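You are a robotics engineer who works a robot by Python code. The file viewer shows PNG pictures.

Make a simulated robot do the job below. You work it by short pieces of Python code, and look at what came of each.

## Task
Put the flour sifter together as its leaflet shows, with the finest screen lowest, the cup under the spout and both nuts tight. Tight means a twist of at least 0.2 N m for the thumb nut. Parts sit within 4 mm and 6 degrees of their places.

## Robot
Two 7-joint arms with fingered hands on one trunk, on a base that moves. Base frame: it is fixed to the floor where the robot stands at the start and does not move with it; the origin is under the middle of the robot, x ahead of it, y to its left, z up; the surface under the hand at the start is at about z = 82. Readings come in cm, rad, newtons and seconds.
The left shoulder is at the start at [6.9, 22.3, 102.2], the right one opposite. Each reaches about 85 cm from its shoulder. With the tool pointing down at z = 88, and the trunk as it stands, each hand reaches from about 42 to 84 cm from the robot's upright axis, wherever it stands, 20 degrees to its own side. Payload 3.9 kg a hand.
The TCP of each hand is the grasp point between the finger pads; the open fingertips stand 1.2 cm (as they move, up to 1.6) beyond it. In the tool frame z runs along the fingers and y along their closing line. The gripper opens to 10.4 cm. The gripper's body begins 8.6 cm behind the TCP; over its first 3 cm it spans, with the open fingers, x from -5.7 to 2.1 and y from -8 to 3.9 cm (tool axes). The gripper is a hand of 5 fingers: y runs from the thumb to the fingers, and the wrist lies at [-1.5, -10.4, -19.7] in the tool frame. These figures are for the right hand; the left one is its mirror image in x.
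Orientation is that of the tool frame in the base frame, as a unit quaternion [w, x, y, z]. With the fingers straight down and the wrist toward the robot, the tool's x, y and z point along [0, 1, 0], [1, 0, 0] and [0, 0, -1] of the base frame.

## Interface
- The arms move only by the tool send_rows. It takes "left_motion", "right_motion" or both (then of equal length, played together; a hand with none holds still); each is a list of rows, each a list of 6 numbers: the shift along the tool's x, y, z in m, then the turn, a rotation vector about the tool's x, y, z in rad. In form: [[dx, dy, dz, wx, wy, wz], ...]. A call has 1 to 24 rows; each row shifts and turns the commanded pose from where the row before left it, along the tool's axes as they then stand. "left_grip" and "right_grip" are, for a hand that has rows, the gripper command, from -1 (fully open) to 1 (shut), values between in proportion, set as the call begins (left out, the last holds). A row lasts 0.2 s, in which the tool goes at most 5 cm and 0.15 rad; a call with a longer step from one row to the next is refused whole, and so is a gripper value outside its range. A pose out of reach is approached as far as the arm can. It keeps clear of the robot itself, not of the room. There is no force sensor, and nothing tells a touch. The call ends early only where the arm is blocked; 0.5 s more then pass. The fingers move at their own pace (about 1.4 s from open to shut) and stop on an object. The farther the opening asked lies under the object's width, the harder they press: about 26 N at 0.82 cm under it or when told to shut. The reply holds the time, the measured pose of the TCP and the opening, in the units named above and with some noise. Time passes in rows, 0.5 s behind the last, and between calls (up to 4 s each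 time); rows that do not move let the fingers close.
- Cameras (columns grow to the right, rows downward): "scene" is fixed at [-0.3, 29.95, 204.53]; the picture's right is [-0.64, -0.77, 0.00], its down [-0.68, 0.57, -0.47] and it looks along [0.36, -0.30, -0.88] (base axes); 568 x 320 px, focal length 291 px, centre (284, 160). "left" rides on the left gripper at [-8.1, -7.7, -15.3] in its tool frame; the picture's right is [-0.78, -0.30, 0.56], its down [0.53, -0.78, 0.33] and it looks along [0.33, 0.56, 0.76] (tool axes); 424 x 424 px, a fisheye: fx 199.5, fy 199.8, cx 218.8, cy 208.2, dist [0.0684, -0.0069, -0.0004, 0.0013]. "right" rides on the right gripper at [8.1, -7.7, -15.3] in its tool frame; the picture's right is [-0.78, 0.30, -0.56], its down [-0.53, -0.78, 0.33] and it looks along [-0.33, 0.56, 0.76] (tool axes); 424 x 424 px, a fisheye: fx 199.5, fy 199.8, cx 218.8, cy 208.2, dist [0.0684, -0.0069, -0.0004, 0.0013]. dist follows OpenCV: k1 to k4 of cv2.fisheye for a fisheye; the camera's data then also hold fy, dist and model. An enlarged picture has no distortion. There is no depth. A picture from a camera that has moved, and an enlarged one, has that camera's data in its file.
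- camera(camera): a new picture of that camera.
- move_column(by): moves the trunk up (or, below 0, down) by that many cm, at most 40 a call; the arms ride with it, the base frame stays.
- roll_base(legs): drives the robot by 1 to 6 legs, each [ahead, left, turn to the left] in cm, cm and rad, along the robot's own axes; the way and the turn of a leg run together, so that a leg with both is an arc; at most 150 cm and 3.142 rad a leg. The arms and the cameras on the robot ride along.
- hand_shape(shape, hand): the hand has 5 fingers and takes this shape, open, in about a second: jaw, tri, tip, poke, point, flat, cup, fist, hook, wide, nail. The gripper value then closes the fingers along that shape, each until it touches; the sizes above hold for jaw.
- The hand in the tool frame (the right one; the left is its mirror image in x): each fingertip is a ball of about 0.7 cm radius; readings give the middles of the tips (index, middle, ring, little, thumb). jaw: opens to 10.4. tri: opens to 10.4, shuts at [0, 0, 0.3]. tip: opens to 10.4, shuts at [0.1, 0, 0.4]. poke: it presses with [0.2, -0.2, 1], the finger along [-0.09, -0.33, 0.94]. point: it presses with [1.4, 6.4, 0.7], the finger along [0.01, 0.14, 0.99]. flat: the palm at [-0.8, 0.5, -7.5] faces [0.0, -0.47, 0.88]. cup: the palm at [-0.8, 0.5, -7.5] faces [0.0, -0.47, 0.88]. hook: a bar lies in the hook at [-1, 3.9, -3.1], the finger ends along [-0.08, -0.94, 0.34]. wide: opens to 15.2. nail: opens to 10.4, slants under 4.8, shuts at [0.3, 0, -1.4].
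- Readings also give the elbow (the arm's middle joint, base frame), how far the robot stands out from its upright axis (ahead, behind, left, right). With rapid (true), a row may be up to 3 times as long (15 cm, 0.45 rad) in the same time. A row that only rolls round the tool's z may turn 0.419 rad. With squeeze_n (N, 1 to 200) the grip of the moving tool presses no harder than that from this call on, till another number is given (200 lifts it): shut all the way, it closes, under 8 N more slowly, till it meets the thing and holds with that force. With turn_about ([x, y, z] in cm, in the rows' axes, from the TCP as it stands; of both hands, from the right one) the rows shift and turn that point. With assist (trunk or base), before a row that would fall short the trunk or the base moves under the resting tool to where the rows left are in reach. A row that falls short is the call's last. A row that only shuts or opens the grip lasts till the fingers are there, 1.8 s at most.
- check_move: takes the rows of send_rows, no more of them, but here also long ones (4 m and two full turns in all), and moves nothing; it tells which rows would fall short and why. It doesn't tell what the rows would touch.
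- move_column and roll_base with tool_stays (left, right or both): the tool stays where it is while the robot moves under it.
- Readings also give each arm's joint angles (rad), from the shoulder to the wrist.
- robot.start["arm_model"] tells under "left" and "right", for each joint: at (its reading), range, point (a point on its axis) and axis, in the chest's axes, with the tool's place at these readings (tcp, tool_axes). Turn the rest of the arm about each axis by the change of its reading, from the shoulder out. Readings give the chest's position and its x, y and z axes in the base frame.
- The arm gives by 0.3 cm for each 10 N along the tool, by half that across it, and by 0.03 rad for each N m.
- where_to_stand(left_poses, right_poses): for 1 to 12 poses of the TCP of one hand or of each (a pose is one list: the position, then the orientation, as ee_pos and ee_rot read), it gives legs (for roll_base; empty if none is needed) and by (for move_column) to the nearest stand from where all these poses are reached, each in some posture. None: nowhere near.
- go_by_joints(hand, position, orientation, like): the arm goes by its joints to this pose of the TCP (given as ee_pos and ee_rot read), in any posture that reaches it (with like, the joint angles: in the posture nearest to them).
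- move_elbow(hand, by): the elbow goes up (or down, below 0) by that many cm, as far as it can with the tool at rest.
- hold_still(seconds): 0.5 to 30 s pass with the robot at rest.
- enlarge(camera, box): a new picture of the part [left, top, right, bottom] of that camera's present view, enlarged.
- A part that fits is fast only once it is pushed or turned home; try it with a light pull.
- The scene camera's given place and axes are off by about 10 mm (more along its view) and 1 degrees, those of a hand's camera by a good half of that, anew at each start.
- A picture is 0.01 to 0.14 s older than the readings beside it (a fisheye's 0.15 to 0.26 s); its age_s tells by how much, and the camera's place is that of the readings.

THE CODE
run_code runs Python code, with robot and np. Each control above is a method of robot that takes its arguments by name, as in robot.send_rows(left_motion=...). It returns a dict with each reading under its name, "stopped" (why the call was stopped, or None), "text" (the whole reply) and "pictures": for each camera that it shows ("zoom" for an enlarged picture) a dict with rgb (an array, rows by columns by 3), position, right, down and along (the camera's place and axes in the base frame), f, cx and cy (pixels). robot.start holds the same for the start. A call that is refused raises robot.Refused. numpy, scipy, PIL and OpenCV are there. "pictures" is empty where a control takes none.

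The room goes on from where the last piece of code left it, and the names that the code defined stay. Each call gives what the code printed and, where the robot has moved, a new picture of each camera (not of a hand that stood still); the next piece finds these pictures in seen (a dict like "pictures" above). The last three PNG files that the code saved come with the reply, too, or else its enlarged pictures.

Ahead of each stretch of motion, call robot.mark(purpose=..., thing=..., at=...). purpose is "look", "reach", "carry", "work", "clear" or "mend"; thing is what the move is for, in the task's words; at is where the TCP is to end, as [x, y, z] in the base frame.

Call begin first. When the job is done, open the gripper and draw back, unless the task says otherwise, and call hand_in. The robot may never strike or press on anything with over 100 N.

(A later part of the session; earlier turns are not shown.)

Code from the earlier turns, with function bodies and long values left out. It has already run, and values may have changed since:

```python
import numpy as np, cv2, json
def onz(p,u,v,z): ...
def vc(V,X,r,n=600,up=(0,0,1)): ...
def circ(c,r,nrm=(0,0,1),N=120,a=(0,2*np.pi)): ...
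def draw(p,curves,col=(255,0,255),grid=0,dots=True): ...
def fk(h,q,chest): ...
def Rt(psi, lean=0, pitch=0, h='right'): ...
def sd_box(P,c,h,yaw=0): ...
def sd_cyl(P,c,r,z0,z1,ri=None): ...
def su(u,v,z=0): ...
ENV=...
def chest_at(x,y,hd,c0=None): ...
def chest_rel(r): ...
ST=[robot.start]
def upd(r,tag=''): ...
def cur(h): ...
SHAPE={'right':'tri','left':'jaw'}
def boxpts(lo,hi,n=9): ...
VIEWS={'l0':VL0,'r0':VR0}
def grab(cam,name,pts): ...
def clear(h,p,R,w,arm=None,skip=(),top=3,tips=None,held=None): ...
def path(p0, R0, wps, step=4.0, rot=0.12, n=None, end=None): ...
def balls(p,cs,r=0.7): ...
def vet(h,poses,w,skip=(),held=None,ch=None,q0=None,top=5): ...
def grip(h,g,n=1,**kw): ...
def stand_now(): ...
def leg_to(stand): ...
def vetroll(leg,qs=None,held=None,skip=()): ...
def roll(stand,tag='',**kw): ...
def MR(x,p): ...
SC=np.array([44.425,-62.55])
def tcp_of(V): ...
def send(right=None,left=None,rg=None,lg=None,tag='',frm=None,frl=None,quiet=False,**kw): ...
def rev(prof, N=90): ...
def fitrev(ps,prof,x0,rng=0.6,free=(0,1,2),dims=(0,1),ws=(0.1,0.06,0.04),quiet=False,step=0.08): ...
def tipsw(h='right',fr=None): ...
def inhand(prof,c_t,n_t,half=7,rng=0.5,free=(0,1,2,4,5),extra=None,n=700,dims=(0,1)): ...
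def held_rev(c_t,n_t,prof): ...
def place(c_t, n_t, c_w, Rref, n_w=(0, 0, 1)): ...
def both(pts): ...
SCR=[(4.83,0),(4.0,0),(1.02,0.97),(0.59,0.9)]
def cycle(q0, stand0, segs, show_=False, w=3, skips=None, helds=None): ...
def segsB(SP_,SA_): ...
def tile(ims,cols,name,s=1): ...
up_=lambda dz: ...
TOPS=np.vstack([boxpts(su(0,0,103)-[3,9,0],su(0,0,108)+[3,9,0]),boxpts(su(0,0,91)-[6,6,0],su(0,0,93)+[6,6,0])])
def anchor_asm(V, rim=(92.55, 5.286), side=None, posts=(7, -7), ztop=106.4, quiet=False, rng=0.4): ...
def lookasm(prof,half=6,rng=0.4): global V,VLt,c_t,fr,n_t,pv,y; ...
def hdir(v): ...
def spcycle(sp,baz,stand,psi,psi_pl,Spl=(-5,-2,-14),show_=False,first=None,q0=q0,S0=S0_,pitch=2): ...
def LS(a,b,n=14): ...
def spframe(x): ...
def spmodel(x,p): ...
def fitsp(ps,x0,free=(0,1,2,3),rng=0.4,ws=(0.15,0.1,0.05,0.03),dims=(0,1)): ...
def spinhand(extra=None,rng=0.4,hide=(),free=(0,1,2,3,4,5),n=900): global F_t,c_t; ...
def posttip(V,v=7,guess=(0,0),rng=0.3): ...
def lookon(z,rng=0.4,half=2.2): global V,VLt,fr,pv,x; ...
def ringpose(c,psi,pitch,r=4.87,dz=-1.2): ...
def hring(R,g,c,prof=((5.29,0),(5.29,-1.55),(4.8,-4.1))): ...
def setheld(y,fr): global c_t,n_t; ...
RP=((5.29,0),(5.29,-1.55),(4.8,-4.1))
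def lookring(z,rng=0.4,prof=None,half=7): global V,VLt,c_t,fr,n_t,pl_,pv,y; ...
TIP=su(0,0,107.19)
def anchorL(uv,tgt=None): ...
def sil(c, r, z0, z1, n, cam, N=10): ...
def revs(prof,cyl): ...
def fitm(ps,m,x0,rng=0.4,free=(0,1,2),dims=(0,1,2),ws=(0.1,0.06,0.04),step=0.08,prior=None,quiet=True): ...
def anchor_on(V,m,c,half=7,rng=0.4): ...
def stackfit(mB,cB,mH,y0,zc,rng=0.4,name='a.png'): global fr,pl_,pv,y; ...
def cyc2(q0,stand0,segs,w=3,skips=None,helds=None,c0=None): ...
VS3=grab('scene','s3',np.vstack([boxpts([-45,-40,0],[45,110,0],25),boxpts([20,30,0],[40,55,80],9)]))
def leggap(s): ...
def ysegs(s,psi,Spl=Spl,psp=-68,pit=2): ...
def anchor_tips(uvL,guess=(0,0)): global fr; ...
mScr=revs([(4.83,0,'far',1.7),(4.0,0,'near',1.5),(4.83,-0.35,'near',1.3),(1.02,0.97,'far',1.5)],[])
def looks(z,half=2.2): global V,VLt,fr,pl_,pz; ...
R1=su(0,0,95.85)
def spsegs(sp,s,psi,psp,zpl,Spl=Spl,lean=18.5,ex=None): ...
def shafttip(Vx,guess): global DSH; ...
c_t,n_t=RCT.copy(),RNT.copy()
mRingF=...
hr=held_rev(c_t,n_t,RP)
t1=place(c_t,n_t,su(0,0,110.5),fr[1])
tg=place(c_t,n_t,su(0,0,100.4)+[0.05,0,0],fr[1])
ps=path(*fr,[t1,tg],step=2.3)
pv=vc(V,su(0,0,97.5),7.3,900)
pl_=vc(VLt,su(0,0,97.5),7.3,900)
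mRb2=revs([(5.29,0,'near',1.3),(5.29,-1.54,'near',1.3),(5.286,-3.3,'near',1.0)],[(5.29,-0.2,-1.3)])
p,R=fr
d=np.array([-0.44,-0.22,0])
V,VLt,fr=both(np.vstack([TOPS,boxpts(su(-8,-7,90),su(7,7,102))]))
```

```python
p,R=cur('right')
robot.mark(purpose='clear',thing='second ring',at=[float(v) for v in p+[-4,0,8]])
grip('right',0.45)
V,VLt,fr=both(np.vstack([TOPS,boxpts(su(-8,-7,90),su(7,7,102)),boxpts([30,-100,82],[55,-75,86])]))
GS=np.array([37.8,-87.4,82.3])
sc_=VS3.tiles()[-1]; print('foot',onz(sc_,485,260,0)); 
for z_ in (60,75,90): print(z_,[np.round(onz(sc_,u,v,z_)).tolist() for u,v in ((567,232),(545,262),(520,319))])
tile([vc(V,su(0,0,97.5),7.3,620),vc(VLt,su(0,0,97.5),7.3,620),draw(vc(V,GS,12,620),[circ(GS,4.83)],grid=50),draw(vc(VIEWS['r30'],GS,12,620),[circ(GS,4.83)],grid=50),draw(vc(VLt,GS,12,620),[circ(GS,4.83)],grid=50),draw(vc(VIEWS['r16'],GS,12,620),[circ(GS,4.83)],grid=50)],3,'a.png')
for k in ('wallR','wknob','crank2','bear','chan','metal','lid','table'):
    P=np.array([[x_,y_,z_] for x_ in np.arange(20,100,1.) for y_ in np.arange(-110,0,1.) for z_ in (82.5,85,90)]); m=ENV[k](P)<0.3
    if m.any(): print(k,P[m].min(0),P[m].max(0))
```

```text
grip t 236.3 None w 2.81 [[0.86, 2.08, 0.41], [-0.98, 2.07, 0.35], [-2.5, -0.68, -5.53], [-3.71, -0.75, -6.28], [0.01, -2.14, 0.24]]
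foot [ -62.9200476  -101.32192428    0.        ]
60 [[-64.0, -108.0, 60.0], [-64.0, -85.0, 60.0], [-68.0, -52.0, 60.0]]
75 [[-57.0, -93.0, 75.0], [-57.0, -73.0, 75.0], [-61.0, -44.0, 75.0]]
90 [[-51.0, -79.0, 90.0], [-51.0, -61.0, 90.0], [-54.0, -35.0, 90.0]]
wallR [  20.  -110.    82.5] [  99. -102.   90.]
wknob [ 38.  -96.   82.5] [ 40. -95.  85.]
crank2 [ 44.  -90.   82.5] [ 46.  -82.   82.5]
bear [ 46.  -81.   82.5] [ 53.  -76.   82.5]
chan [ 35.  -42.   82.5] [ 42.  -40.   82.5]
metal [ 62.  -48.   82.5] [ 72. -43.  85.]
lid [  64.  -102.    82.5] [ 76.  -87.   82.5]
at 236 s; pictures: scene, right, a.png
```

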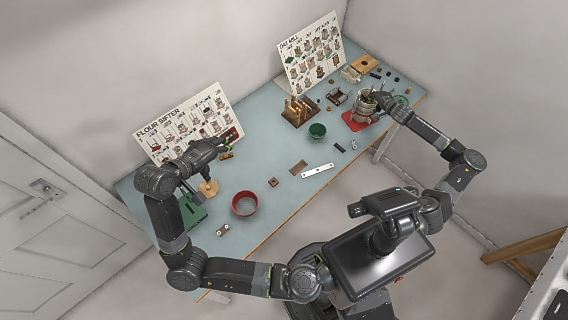

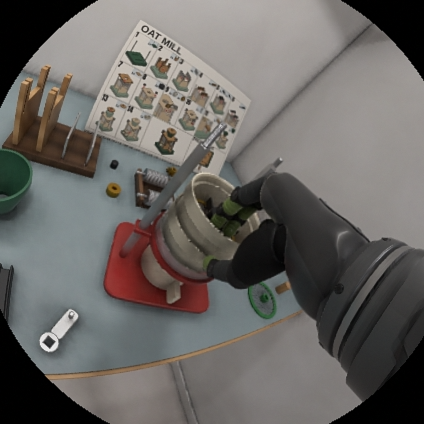

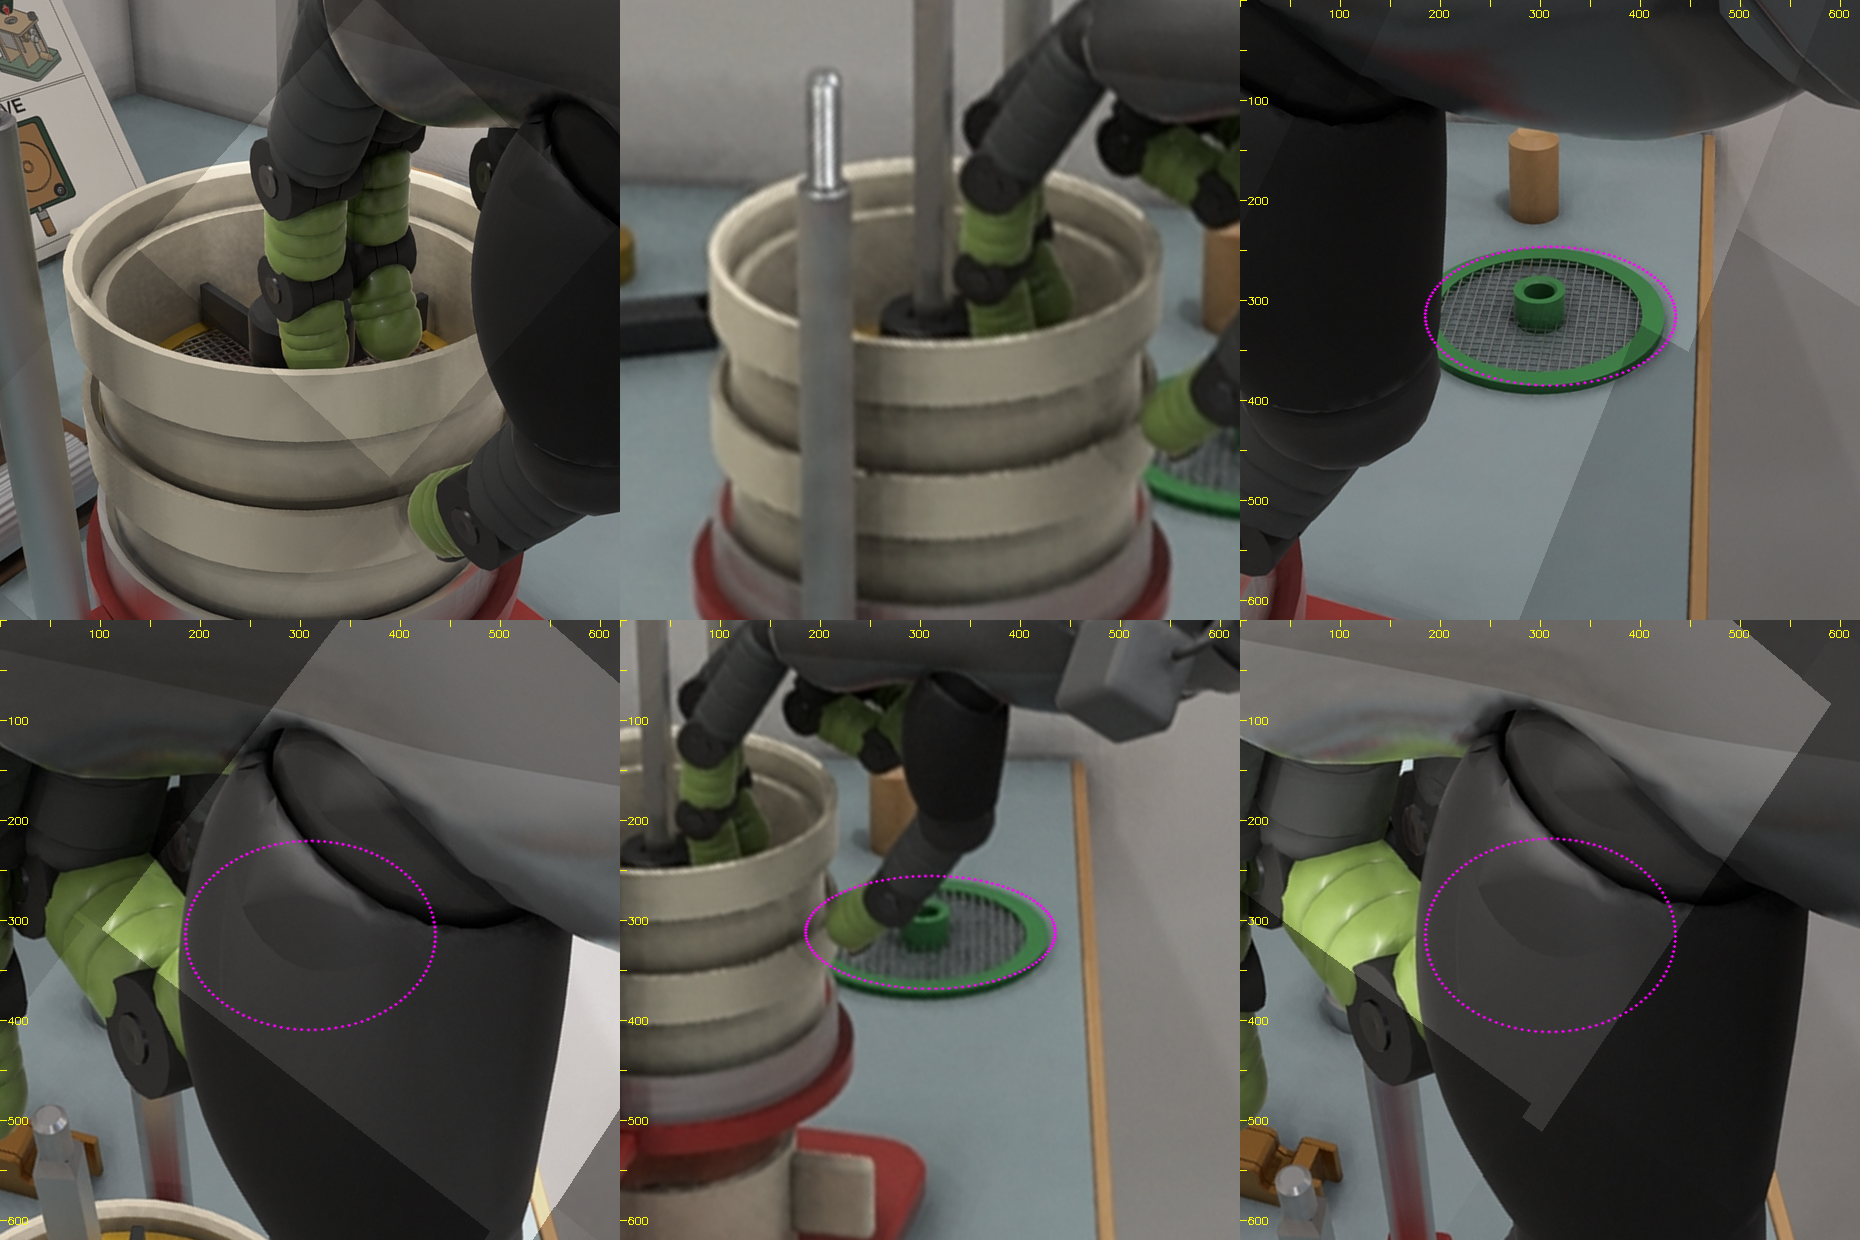

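```python
ENV['ring1']=lambda P:sd_cyl(P,SC,5.3,92.5,99.2,4.45)
ENV['back']=lambda P:sd_box(P,(-80,-65,45),(29,40,47))
GS=np.array([38.15,-87.3,82.25]); gG=GS+[0,0,1.6]
p,R=cur('right'); q0=np.array(ST[0]['right_joint angles']); S0_=stand_now(); SHAPE['right']='tip'
exg=[(p+[0,0,3.5],R),(p+[-4,0,7.5],Rt(-35,5,18))]
def gsegs(s,psi,psp=-68):
    Rg=Rt(psi,18.5,2); Rpl=Rt(psp,18.5,2)
    return [('move',exg),('roll',s),('move',[(gG+[-3,3,16],Rt(psi,16,4)),(gG+[0,0,5],Rg),(gG,Rg)]),
            ('move',[(gG+[0,0,5],Rg),(gG+[0,3,22],Rg),(su(-0.5,-6,112),Rpl),(su(0,0,111.5),Rpl)]),('move',[(su(0,0,100.1),Rpl)])]
out=[]
for hd in (-10,-14,-20,-26):
  for sy in (-2,-6,-10,-14,-18):
    for sx in (-7,-4,-1):
      s=(sx,sy,hd)
      for psi in (-80,-65,-50):
        m,wc,n,q=cyc2(q0,S0_,gsegs(s,psi),skips={0:'all',4:'all'})
        if m>0.15: out.append((round(np.hypot(sx+5,sy+2)+0.35*abs(hd+13)),s,psi,m,wc,n))
out.sort(key=lambda t:t[0])
for t in out[:20]: print(t)
SHAPE['right']='tri'
```

```text
(5, (-4, -6, -10), -80, np.float64(0.25), (1.6, 'postR', 'index', 2), 38)
(6, (-1, -6, -14), -80, np.float64(0.3), (1.6, 'postR', 'index', 2), 37)
(6, (-1, -6, -14), -65, np.float64(0.16), (2.8, 'wknob', 'index', 2), 36)
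(7, (-1, -6, -10), -80, np.float64(0.3), (0.1, 'postR', 'index', 2), 38)
(7, (-1, -6, -10), -65, np.float64(0.3), (1.1, 'shaft', 'index', 2), 37)
(8, (-4, -10, -14), -80, np.float64(0.24), (2.7, 'wknob', 'index', 2), 37)
(8, (-4, -10, -14), -65, np.float64(0.26), (2.8, 'wknob', 'index', 2), 35)
(9, (-7, -10, -10), -80, np.float64(0.26), (2.7, 'wknob', 'index', 2), 38)
(9, (-7, -10, -10), -65, np.float64(0.28), (2.8, 'wknob', 'index', 2), 36)
(9, (-4, -10, -10), -80, np.float64(0.23), (1.8, 'postR', 'index', 2), 38)
(9, (-4, -10, -10), -65, np.float64(0.24), (2.8, 'wknob', 'index', 2), 36)
(9, (-4, -10, -10), -50, np.float64(0.26), (2.1, 'wknob', 'ring', 2), 36)
(9, (-7, -10, -14), -80, np.float64(0.28), (2.7, 'wknob', 'index', 2), 37)
(9, (-7, -10, -14), -65, np.float64(0.17), (2.8, 'wknob', 'index', 2), 35)
(9, (-1, -10, -14), -80, np.float64(0.22), (2.0, 'postR', 'index', 2), 37)
(9, (-1, -10, -14), -65, np.float64(0.23), (2.3, 'postR', 'index', 2), 35)
(9, (-1, -10, -14), -50, np.float64(0.25), (2.1, 'wknob', 'ring', 2), 35)
(10, (-1, -10, -10), -80, np.float64(0.21), (0.3, 'postR', 'index', 2), 38)
(10, (-1, -10, -10), -65, np.float64(0.22), (1.7, 'postR', 'index', 2), 36)
(10, (-1, -10, -10), -50, np.float64(0.24), (1.6, 'postR', 'index', 2), 36)
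at 236 s; pictures: none, as the robot has not moved
```

```python
S_g=(-5,-11,-14); SHAPE['right']='tip'
cycle(q0,S0_,gsegs(S_g,-68),show_=True,w=4)
SHAPE['right']='tri'
ps=path(p,R,exg,step=2.5); q=vet('right',ps,2.8); vetroll(leg_to(S_g),{'right':q})
ch=chest_at(*S_g,c0=chest_rel(ST[0])); pp,RR,Ps,_=fk('right',q,ch); print(pp,clear('right',pp,RR,10.4,Ps))
```

```text
rows 5 margin 0.68 (row 4 j4) dq 0.12 q [0.99, 1.37, -0.69, 1.84, 0.87, -1.13, 0.9] sw 75 elb [-8.0, -57.0, 112.0] [(0.6, 'shaft', 'index', 1), (1.4, 'ring1', 'thumb', 0), (2.3, 'sp1', 'index', 0), (4.4, 'postR', 'little', 1), (4.5, 'postL', 'index', 0)]
  rows 12 margin 0.72 (row 0 j4) dq 0.14 q [0.97, 0.94, -0.7, 0.76, 0.87, -0.79, 0.83] sw 66 elb [3.0, -62.0, 105.0] [(0.7, 'table', 'thumb', 11), (2.5, 'wknob', 'index', 11), (3.2, 'crank2', 'index', 10), (5.3, 'postR', 'index', 0), (8.7, 'ring1', 'thumb', 0)]
  rows 14 margin 0.25 (row 13 j6) dq 0.10 q [1.41, 0.82, -0.78, 1.51, 0.68, -1.76, 1.34] sw 56 elb [9.0, -61.0, 112.0] [(2.0, 'table', 'thumb', 0), (2.8, 'wknob', 'index', 0), (3.2, 'crank2', 'index', 0), (3.6, 'shaft', 'thumb', 12), (4.7, 'postR', 'thumb', 9)]
  rows 5 margin 0.26 (row 0 j6) dq 0.08 q [1.16, 0.89, -0.81, 1.6, 0.62, -1.57, 1.47] sw 63 elb [6.0, -62.0, 107.0] [(0.4, 'shaft', 'middle', 2), (1.0, 'ring1', 'thumb', 4), (1.4, 'postR', 'ring', 3), (2.2, 'sp1', 'thumb', 4), (3.3, 'postL', 'thumb', 3)]
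  rows 6 margin 0.68 (row 5 j4) dq 0.10 q [0.99, 1.37, -0.69, 1.84, 0.87, -1.13, 0.9] sw 75 elb [-8.0, -57.0, 112.0] [(0.7, 'ring1', 'thumb', 0), (1.1, 'shaft', 'middle', 0), (1.7, 'sp1', 'middle', 0), (4.3, 'postL', 'index', 0), (4.4, 'funnel', 'thumb', 0)]
  roll [2.14, -8.46, -0.02] chest gap 14.6 [(4.1, 'postR', 'right', 'index', 11), (4.5, 'shaft', 'right', 'index', 1), (5.8, 'ring1', 'right', 'index', 0), (7.8, 'postL', 'right', 'index', 0)]
[ 35.10502027 -69.96565227 105.29000005] [(3.2, 'postR', 'index'), (8.8, 'ring1', 'index'), (9.8, 'shaft', 'index')]
at 236 s; pictures: none, as the robot has not moved
```

```python
exg=[(p+[0,0,3.5],R),(p+[-6,0,7.5],Rt(-38,6,16))]
ps=path(p,R,exg,step=2.5); q=vet('right',ps,2.8); r=send(right=ps,frm=(p,R),tag='exit ring2',quiet=True)
Vx=grab('right','r33',np.vstack([TOPS,boxpts(su(-7,-7,90),su(7,7,100))]))
robot.mark(purpose='reach',thing='green screen',at=[float(v) for v in gG])
roll(S_g)
r=upd(robot.hand_shape(shape='tip',hand='right'),'tip'); SHAPE['right']='tip'
p,R=cur('right'); Rg=Rt(-68,18.5,2)
ps=path(p,R,[(gG+[-2,3,15],Rt(-64,16,4)),(gG+[0,0,4.5],Rg)],step=3); q=vet('right',ps,6)
r=send(right=ps,frm=(p,R),rg=0.27,tag='hover green')
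Vb=grab('right','r34',boxpts(GS-[6,9,0],GS+[6,6,6])); fr=tcp_of(Vb); print(fr[0],r['right_fingertips'])
pb=vc(Vb,GS,6,900); y=fitrev([pb],SCR,GS,rng=0.6,free=(0,1,2))
tile([draw(pb,[a for a,b in rev(SCR)(y,pb)]+balls(pb,[tipsw(fr=fr)[i] for i in (0,4)])),vc(Vx,su(0,0,98),8,900)],2,'a.png')
```

```text
rows 7 margin 0.63 (row 6 j4) dq 0.09 q [0.97, 1.42, -0.68, 1.88, 0.9, -1.16, 0.96] sw 77 elb [-9.0, -57.0, 113.0] [(0.7, 'ring1', 'thumb', 0), (1.1, 'shaft', 'middle', 0), (1.7, 'sp1', 'middle', 0), (4.3, 'postL', 'index', 0), (4.4, 'funnel', 'thumb', 0)]
  err right [-0.17 -0.15  0.09] [ 0.13 -0.15 -0.23]
t 239.8 stopped None base [-4.7, -10.41, -0.248] chest [-6.18, -10.39, 115.83]
  stand [ -4.7  -10.41 -14.21] right [32.96, -69.8, 105.29] w 2.81
  rows 12 margin 0.68 (row 0 j4) dq 0.13 q [1.03, 0.97, -0.68, 0.81, 0.86, -0.89, 0.81] sw 63 elb [2.0, -62.0, 106.0] [(3.7, 'wknob', 'index', 11), (4.5, 'crank2', 'index', 11), (5.2, 'table', 'thumb', 11), (6.6, 'postR', 'index', 0), (9.9, 'ring1', 'index', 0)]
t 244.1 stopped None base [-4.7, -10.39, -0.248] chest [-6.14, -10.28, 115.86]
  right [38.23, -87.29, 88.32] [-0.013, 0.969, 0.185, 0.16] w 3.77 q [1.0, 0.97, -0.64, 0.84, 0.83, -0.91, 0.82] elb [2.16, -62.13, 105.75] sw 62
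  err right [ 0.08  0.01 -0.03] [-0.1   0.1  -0.07]
[ 38.22322703 -87.17162113  88.51604044] [[0.02, 2.6, 0.39], [-0.85, -0.29, -4.71], [-2.5, -0.68, -5.53], [-3.65, -0.91, -6.2], [0.01, -2.66, 0.36]]
fit [ 37.876 -87.369  82.298   0.      0.      0.   ] med 0.009 inl 0.95
at 244 s; pictures: scene, right, left, a.png
```

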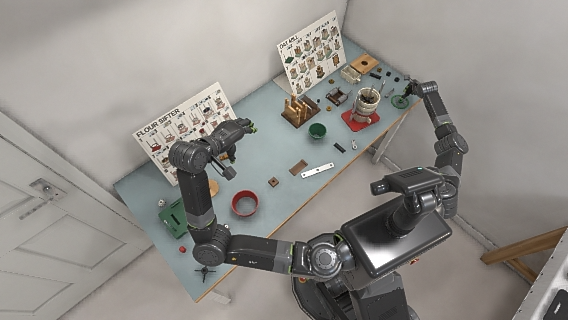

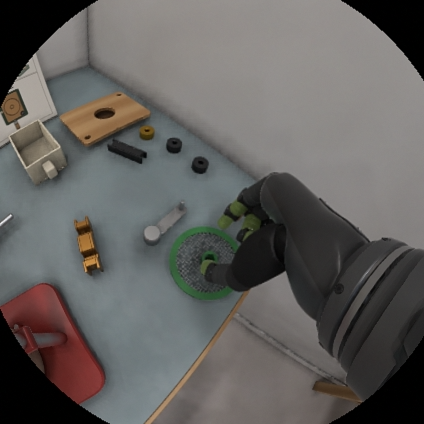

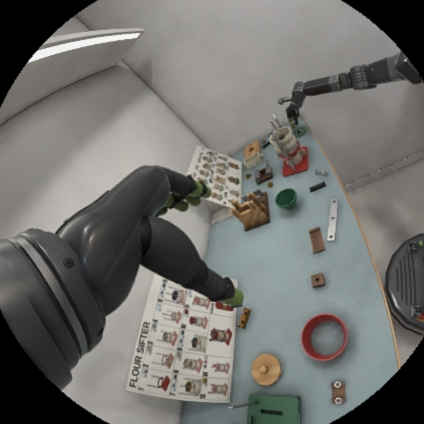

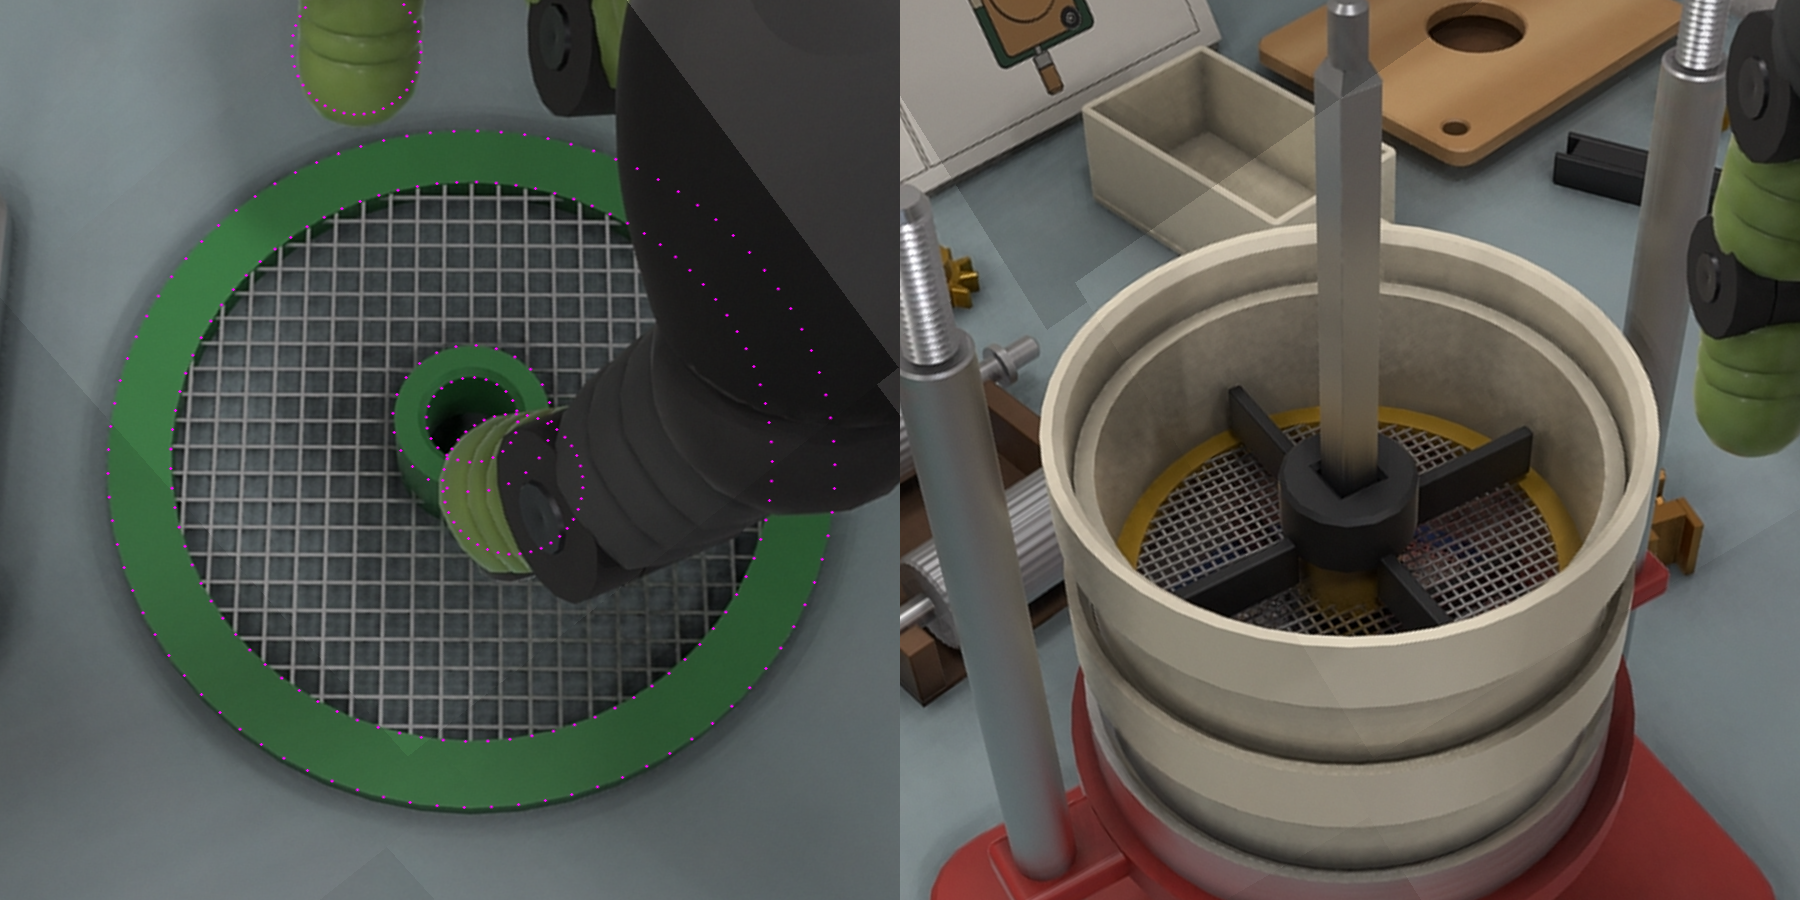

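```python
GS=y[:3].copy(); g=np.array([GS[0],GS[1],GS[2]+1.32])-Rg@np.array([0.14,0.15,0.35]); print(g)
r=send(right=path(*fr,[(g,Rg)],step=1.4),frm=fr,tag='down green',quiet=True)
Vb=grab('right','r35',boxpts(GS-[6,6,0],GS+[6,6,3])); fr=tcp_of(Vb); print(fr[0])
pb=vc(Vb,GS,5.5,900); y=fitrev([pb],SCR,GS,rng=0.5,free=(0,1,2),dims=(0,1,2),step=0.1)
T=tipsw(fr=fr); print('hub in tool',np.round((y[:3]+[0,0,1.2]-fr[0])@fr[1],2),'tips rel',np.round(T[0]-y[:3],2),np.round(T[4]-y[:3],2))
tile([draw(pb,[a for a,b in rev(SCR)(y,pb)]+balls(pb,[T[i] for i in (0,4)]))],1,'a.png')
```

```text
[ 37.59044368 -87.30954579  83.90023233]
  err right [-0.05 -0.24 -0.09] [-0.1   0.12 -0.09]
[ 37.66410012 -87.57098216  83.8719407 ]
fit [ 38.011 -87.621  82.205   0.      0.      0.   ] med 0.009 inl 0.9
hub in tool [0.14 0.15 0.55] tips rel [ 0.73 -2.33  1.4 ] [-1.14  2.47  1.33]
at 246 s; pictures: scene, right, a.png
```

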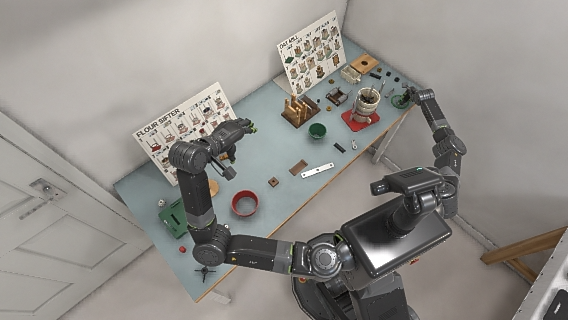

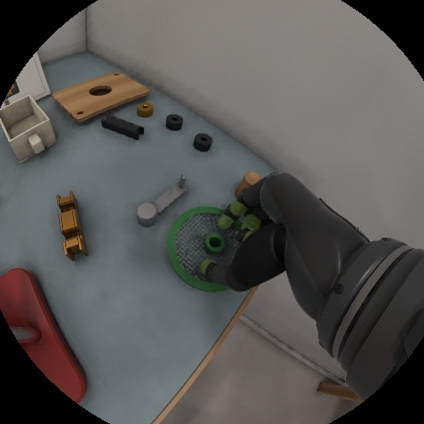

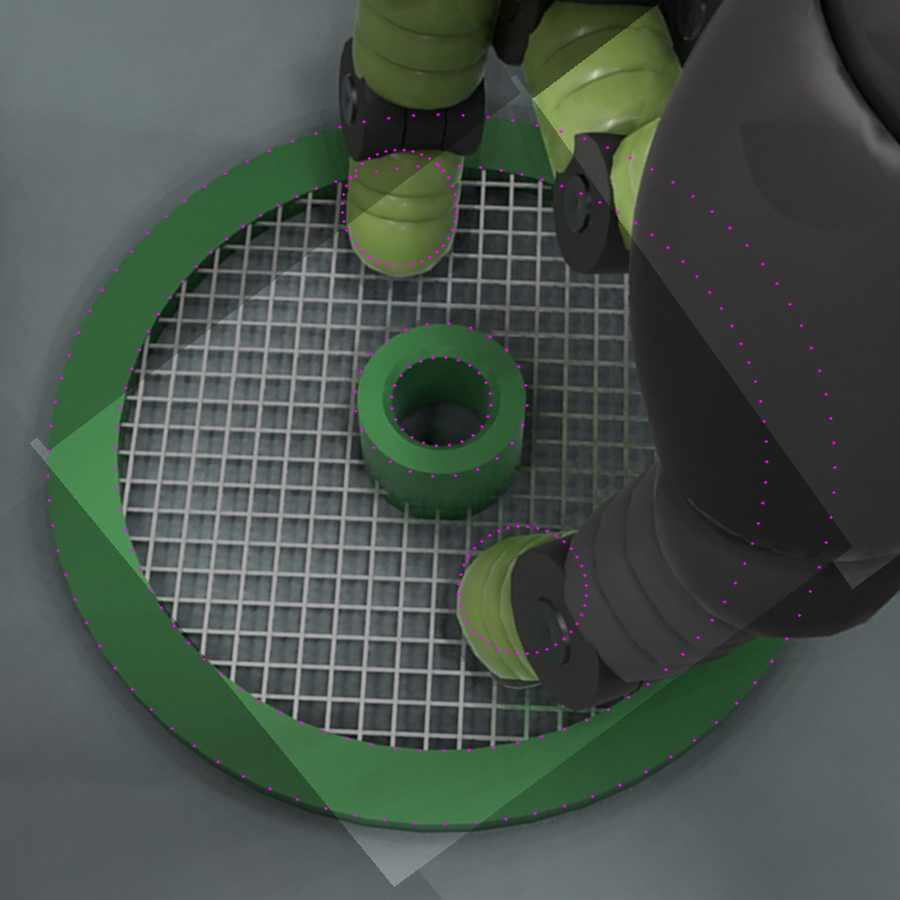

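```python
grip('right',1.0,squeeze_n=10)
c_t,n_t=np.array([-0.25,0.35,1.62]),np.array([0.316,0.035,-0.948])
robot.mark(purpose='carry',thing='green screen',at=[float(v) for v in su(0,0,100.1)])
p,R=cur('right')
r=send(right=[(p+[0,0,d],R) for d in (0.4,1.1,2.0,2.7,3.0)],frm=(p,R),tag='lift green',quiet=True)
V,pv,y,c_t,n_t,fr=inhand(SCR,c_t,n_t,half=5.5,rng=0.4,n=900); print(r['right_width'],r['right_fingertips'])
tile([draw(pv,[a for a,b in rev(SCR)(y,pv)])],1,'a.png')
hs_=held_rev(c_t,n_t,[(4.83,-0.2),(1.0,0)]); p,R=fr
tgP=place(c_t,n_t,su(0,0,109.5),Rt(-68,18.5,2))
ps=path(p,R,[(p+[0,0.5,6],R),(p+[1,5,21],R),(tgP[0]+[-1.5,-7,1],tgP[1]),tgP],step=3.5); q=vet('right',ps,2,held=hs_)
```

```text
grip t 247.2 None w 1.31 [[-0.04, 1.8, 0.52], [-0.85, -0.29, -4.71], [-2.5, -0.68, -5.53], [-3.65, -0.91, -6.2], [0.06, -1.41, 0.42]]
  err right [-0.01 -0.08 -0.21] [ 0.23 -0.09  0.17]
fit [ 3.7838e+01 -8.7777e+01  8.5073e+01  0.0000e+00 -9.0000e-03  1.3000e-02] med 0.009 inl 0.89
in tool [-0.3   0.2   1.66] [ 0.315  0.018 -0.949] tilt 0.9
1.38 [[0.02, 1.66, 0.34], [-0.75, -0.28, -5.64], [-2.48, -0.6, -6.31], [-3.6, -0.61, -6.89], [0.04, -1.33, 0.26]]
  rows 15 margin 0.24 (row 14 j6) dq 0.09 q [1.39, 0.83, -0.75, 1.51, 0.68, -1.77, 1.33] sw 55 elb [9.0, -61.0, 112.0] [(1.6, 'crank2', 'held', 0), (1.9, 'wknob', 'held', 0), (2.2, 'shaft', 'held', 14), (3.1, 'postR', 'held', 9), (3.3, 'postL', 'held', 14)]
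at 249 s; pictures: scene, right, a.png
```

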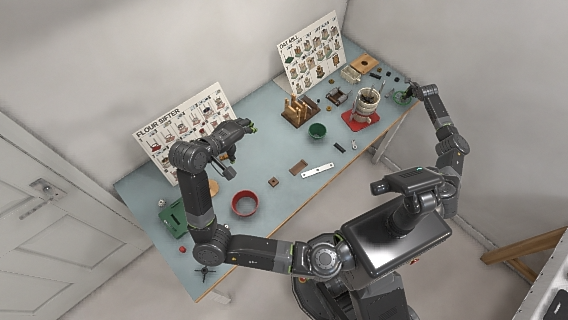

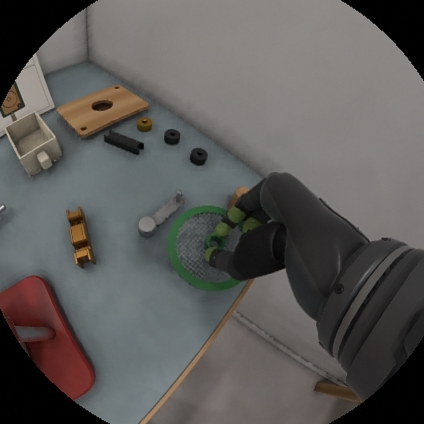

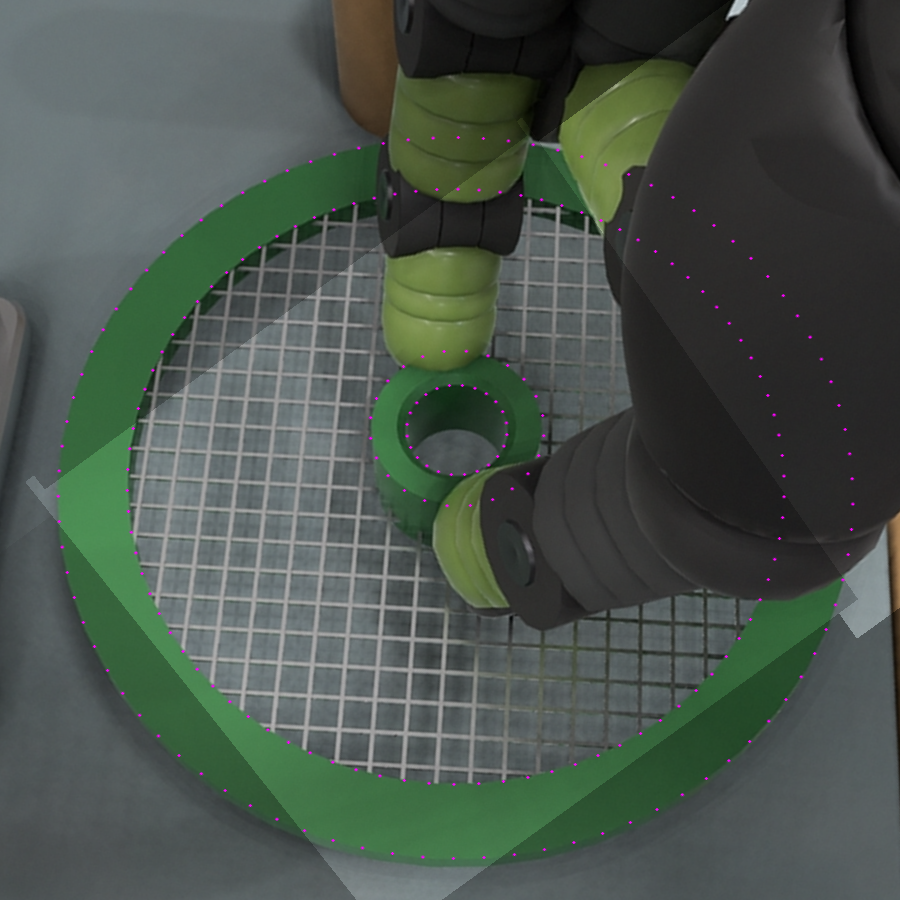

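```python
r=send(right=ps,frm=fr,tag='carry green',quiet=True); print(r['right_width'],r['right_fingertips'])
V,pv,y,c_t,n_t,fr=inhand(SCR,c_t,n_t,half=5.5,rng=0.4,extra=np.vstack([TOPS,boxpts(su(-6,-6,92),su(6,6,100))]),n=900)
VLt=grab('left','tmpl',np.vstack([TOPS,boxpts(su(-7,-4,100),su(7,4,114))])); pl_=vc(VLt,su(0,0,108),6.5,900)
pv=vc(V,y[:3]-[0,0,2],8,900)
tile([draw(p_,[a for a,b in rev(SCR)(y,p_)]+[circ(TIP,0.2,N=12)],grid=50) for p_ in (pv,pl_)],2,'a.png')
```

```text
err right [ 0.05  0.06 -0.01] [0.06 0.06 0.44]
1.45 [[0.02, 1.66, 0.34], [-0.75, -0.28, -5.64], [-2.43, -0.46, -6.4], [-3.72, -0.64, -6.89], [0.1, -1.21, 0.3]]
fit [ 4.46830e+01 -6.24250e+01  1.09515e+02  0.00000e+00 -1.10000e-02
 -1.90000e-02] med 0.008 inl 0.94
in tool [-0.25  0.19  1.66] [ 0.3    0.031 -0.954] tilt 1.3
at 253 s; pictures: scene, right, a.png
```

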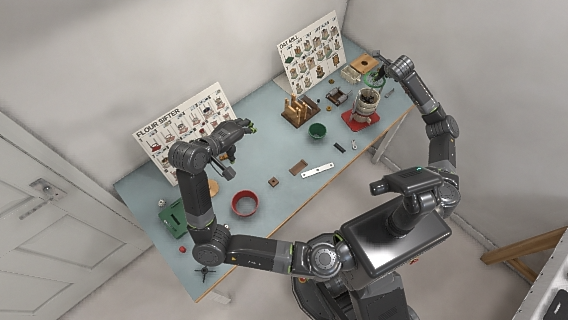

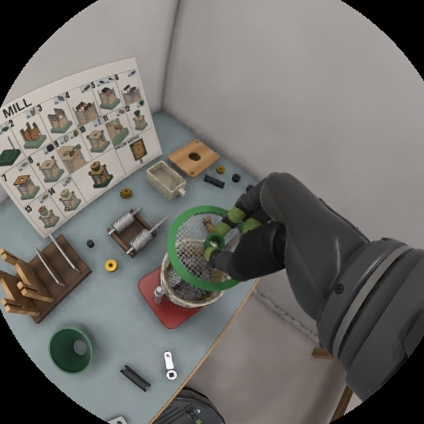

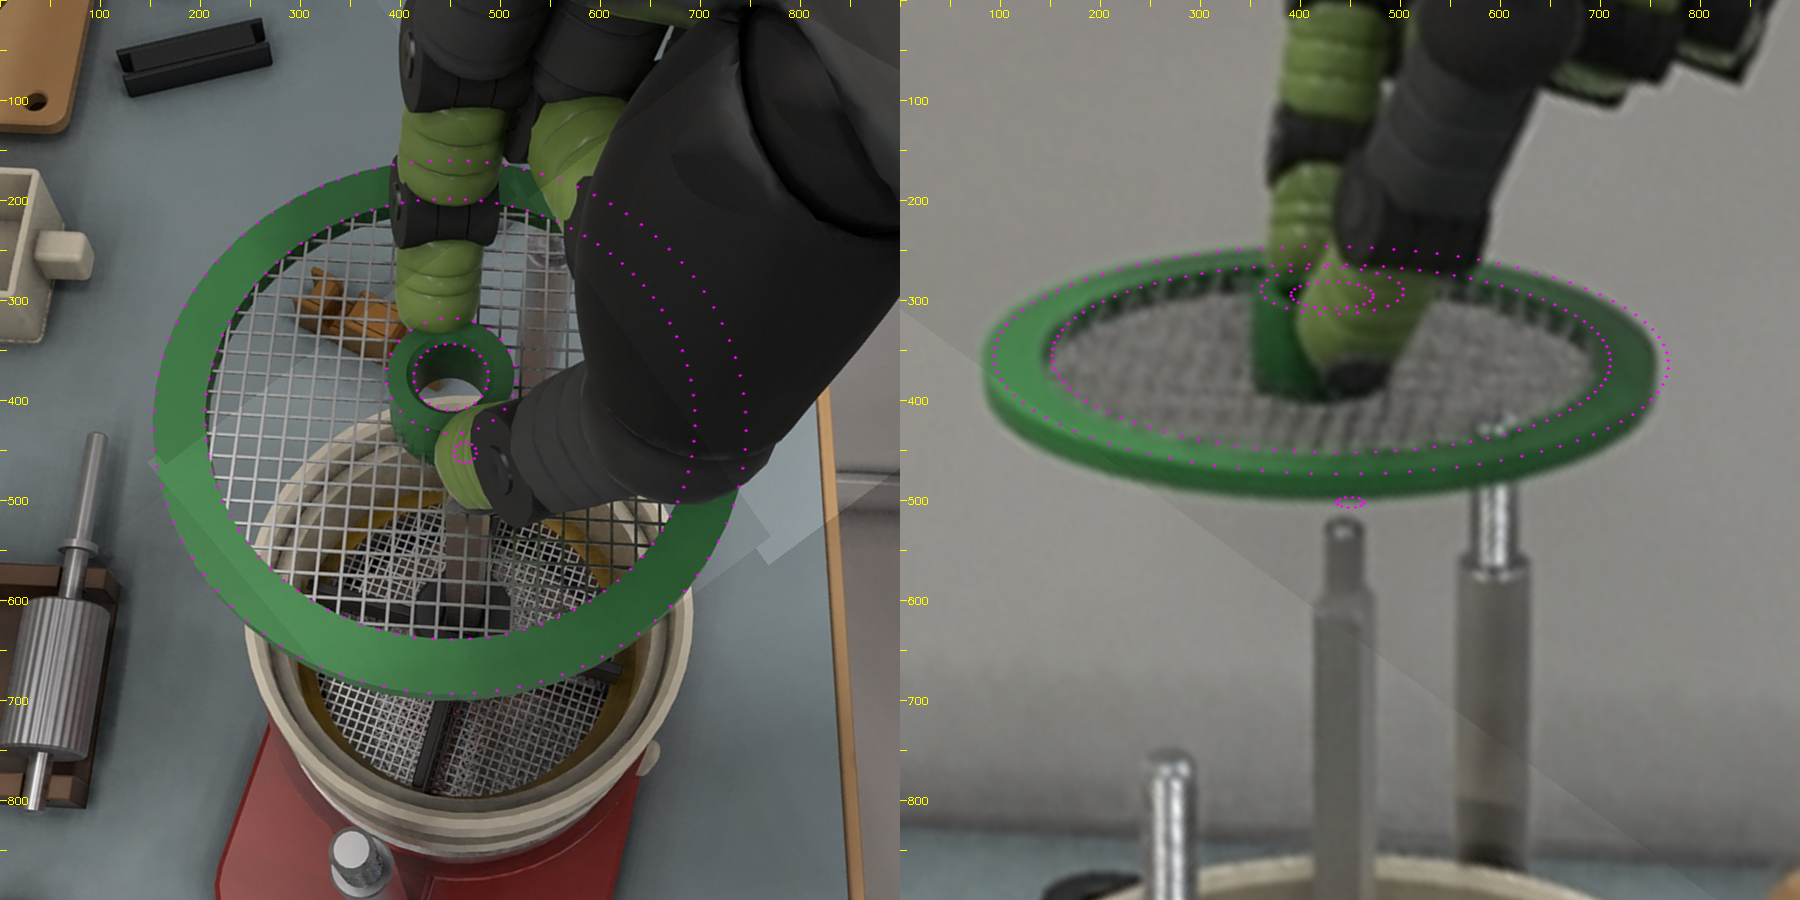

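```python
im2=anchor_tips((445,522))
pv=vc(V,y[:3],5.5,900); pl_=vc(VLt,y[:3],5.5,900)
y=fitm([pv,pl_],mScr,y,rng=0.4,free=(0,1,2,4,5),step=0.1,quiet=False); print(np.round(y[:3]-TIP,2)); setheld(y,fr)
tile([draw(p_,[a for a,b in mScr(y,p_)]) for p_ in (pv,pl_)],2,'a.png')
```

```text
post seen at [-0.09  0.08  0.  ]
left shift [-0.05 -0.12  0.27]
fit [ 4.47800e+01 -6.26820e+01  1.09645e+02  0.00000e+00  6.00000e-03
 -2.50000e-02] med 0.013 inl 0.77
[ 0.35 -0.13  2.45]
in tool [-0.21  0.16  1.54] [ 0.312  0.043 -0.949] tilt 1.5
at 253 s; pictures: a.png
```

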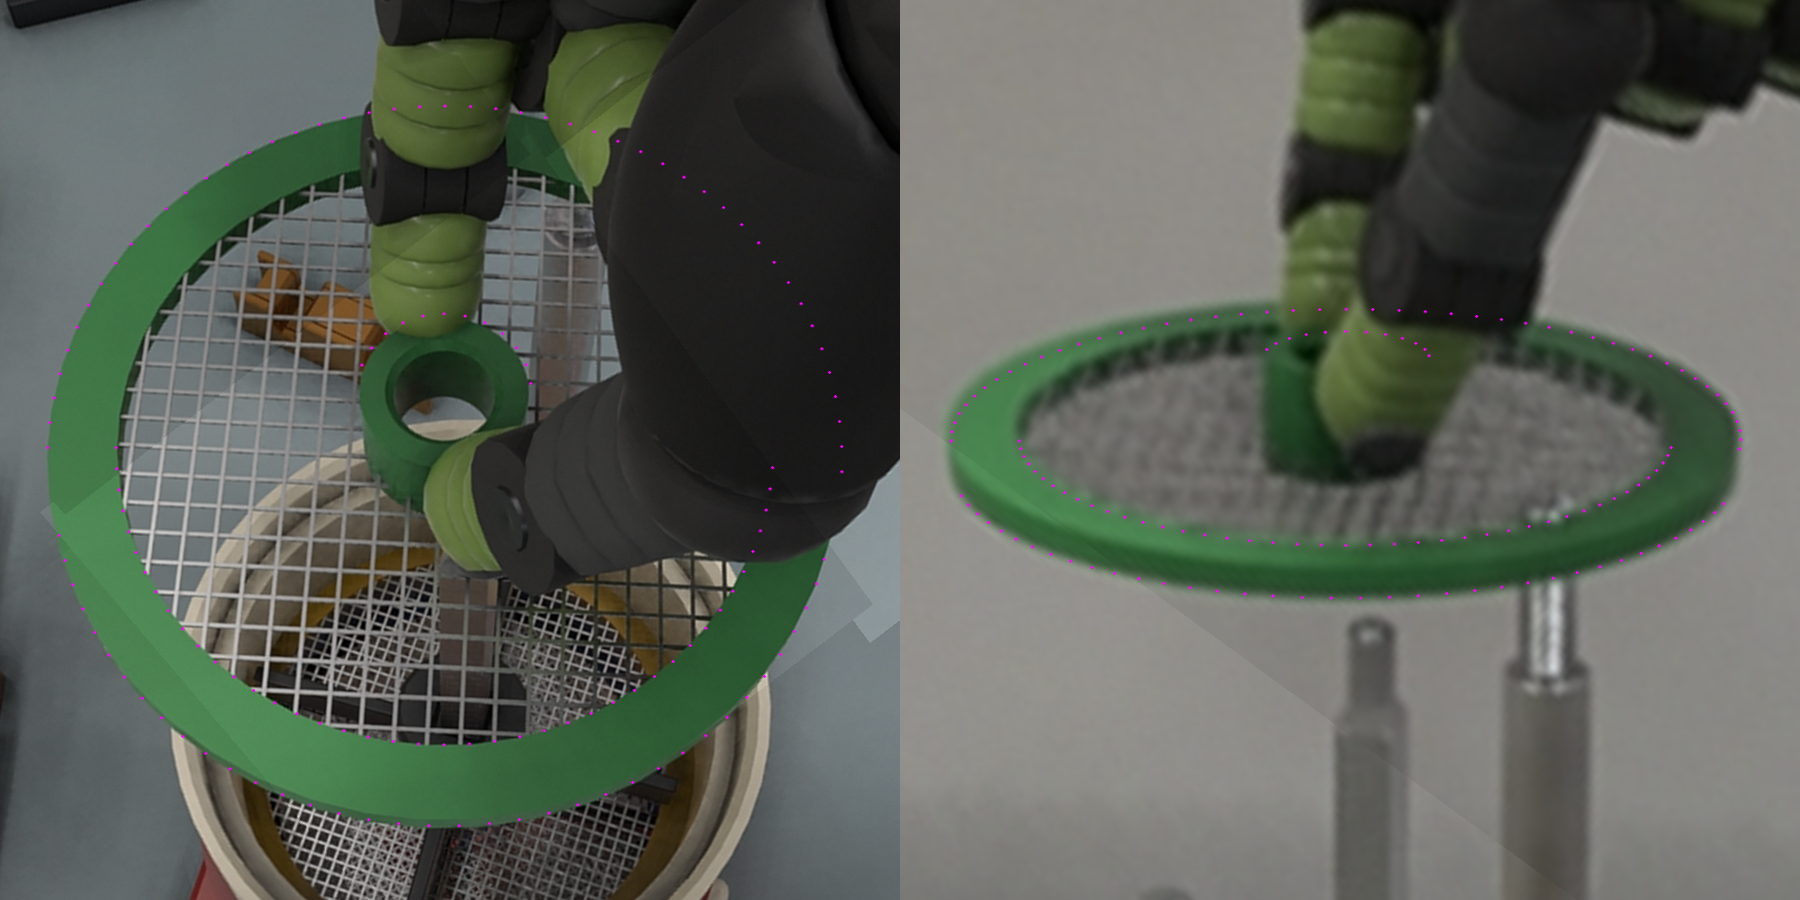

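```python
p,R=fr; t1=place(c_t,(n_t+R.T@[0,0,1.])/2,[SC[0]-0.02,SC[1],108.3],R); t2=(t1[0]+[0,0,-2.0],t1[1])
r=send(right=path(p,R,[t1,t2],step=0.9),frm=fr,tag='green on tip',quiet=True)
looks(106)
```

```text
err right [-0.4   0.11  0.04] [-0.04  0.11 -0.1 ]
at 255 s; pictures: scene, right, a.png
```

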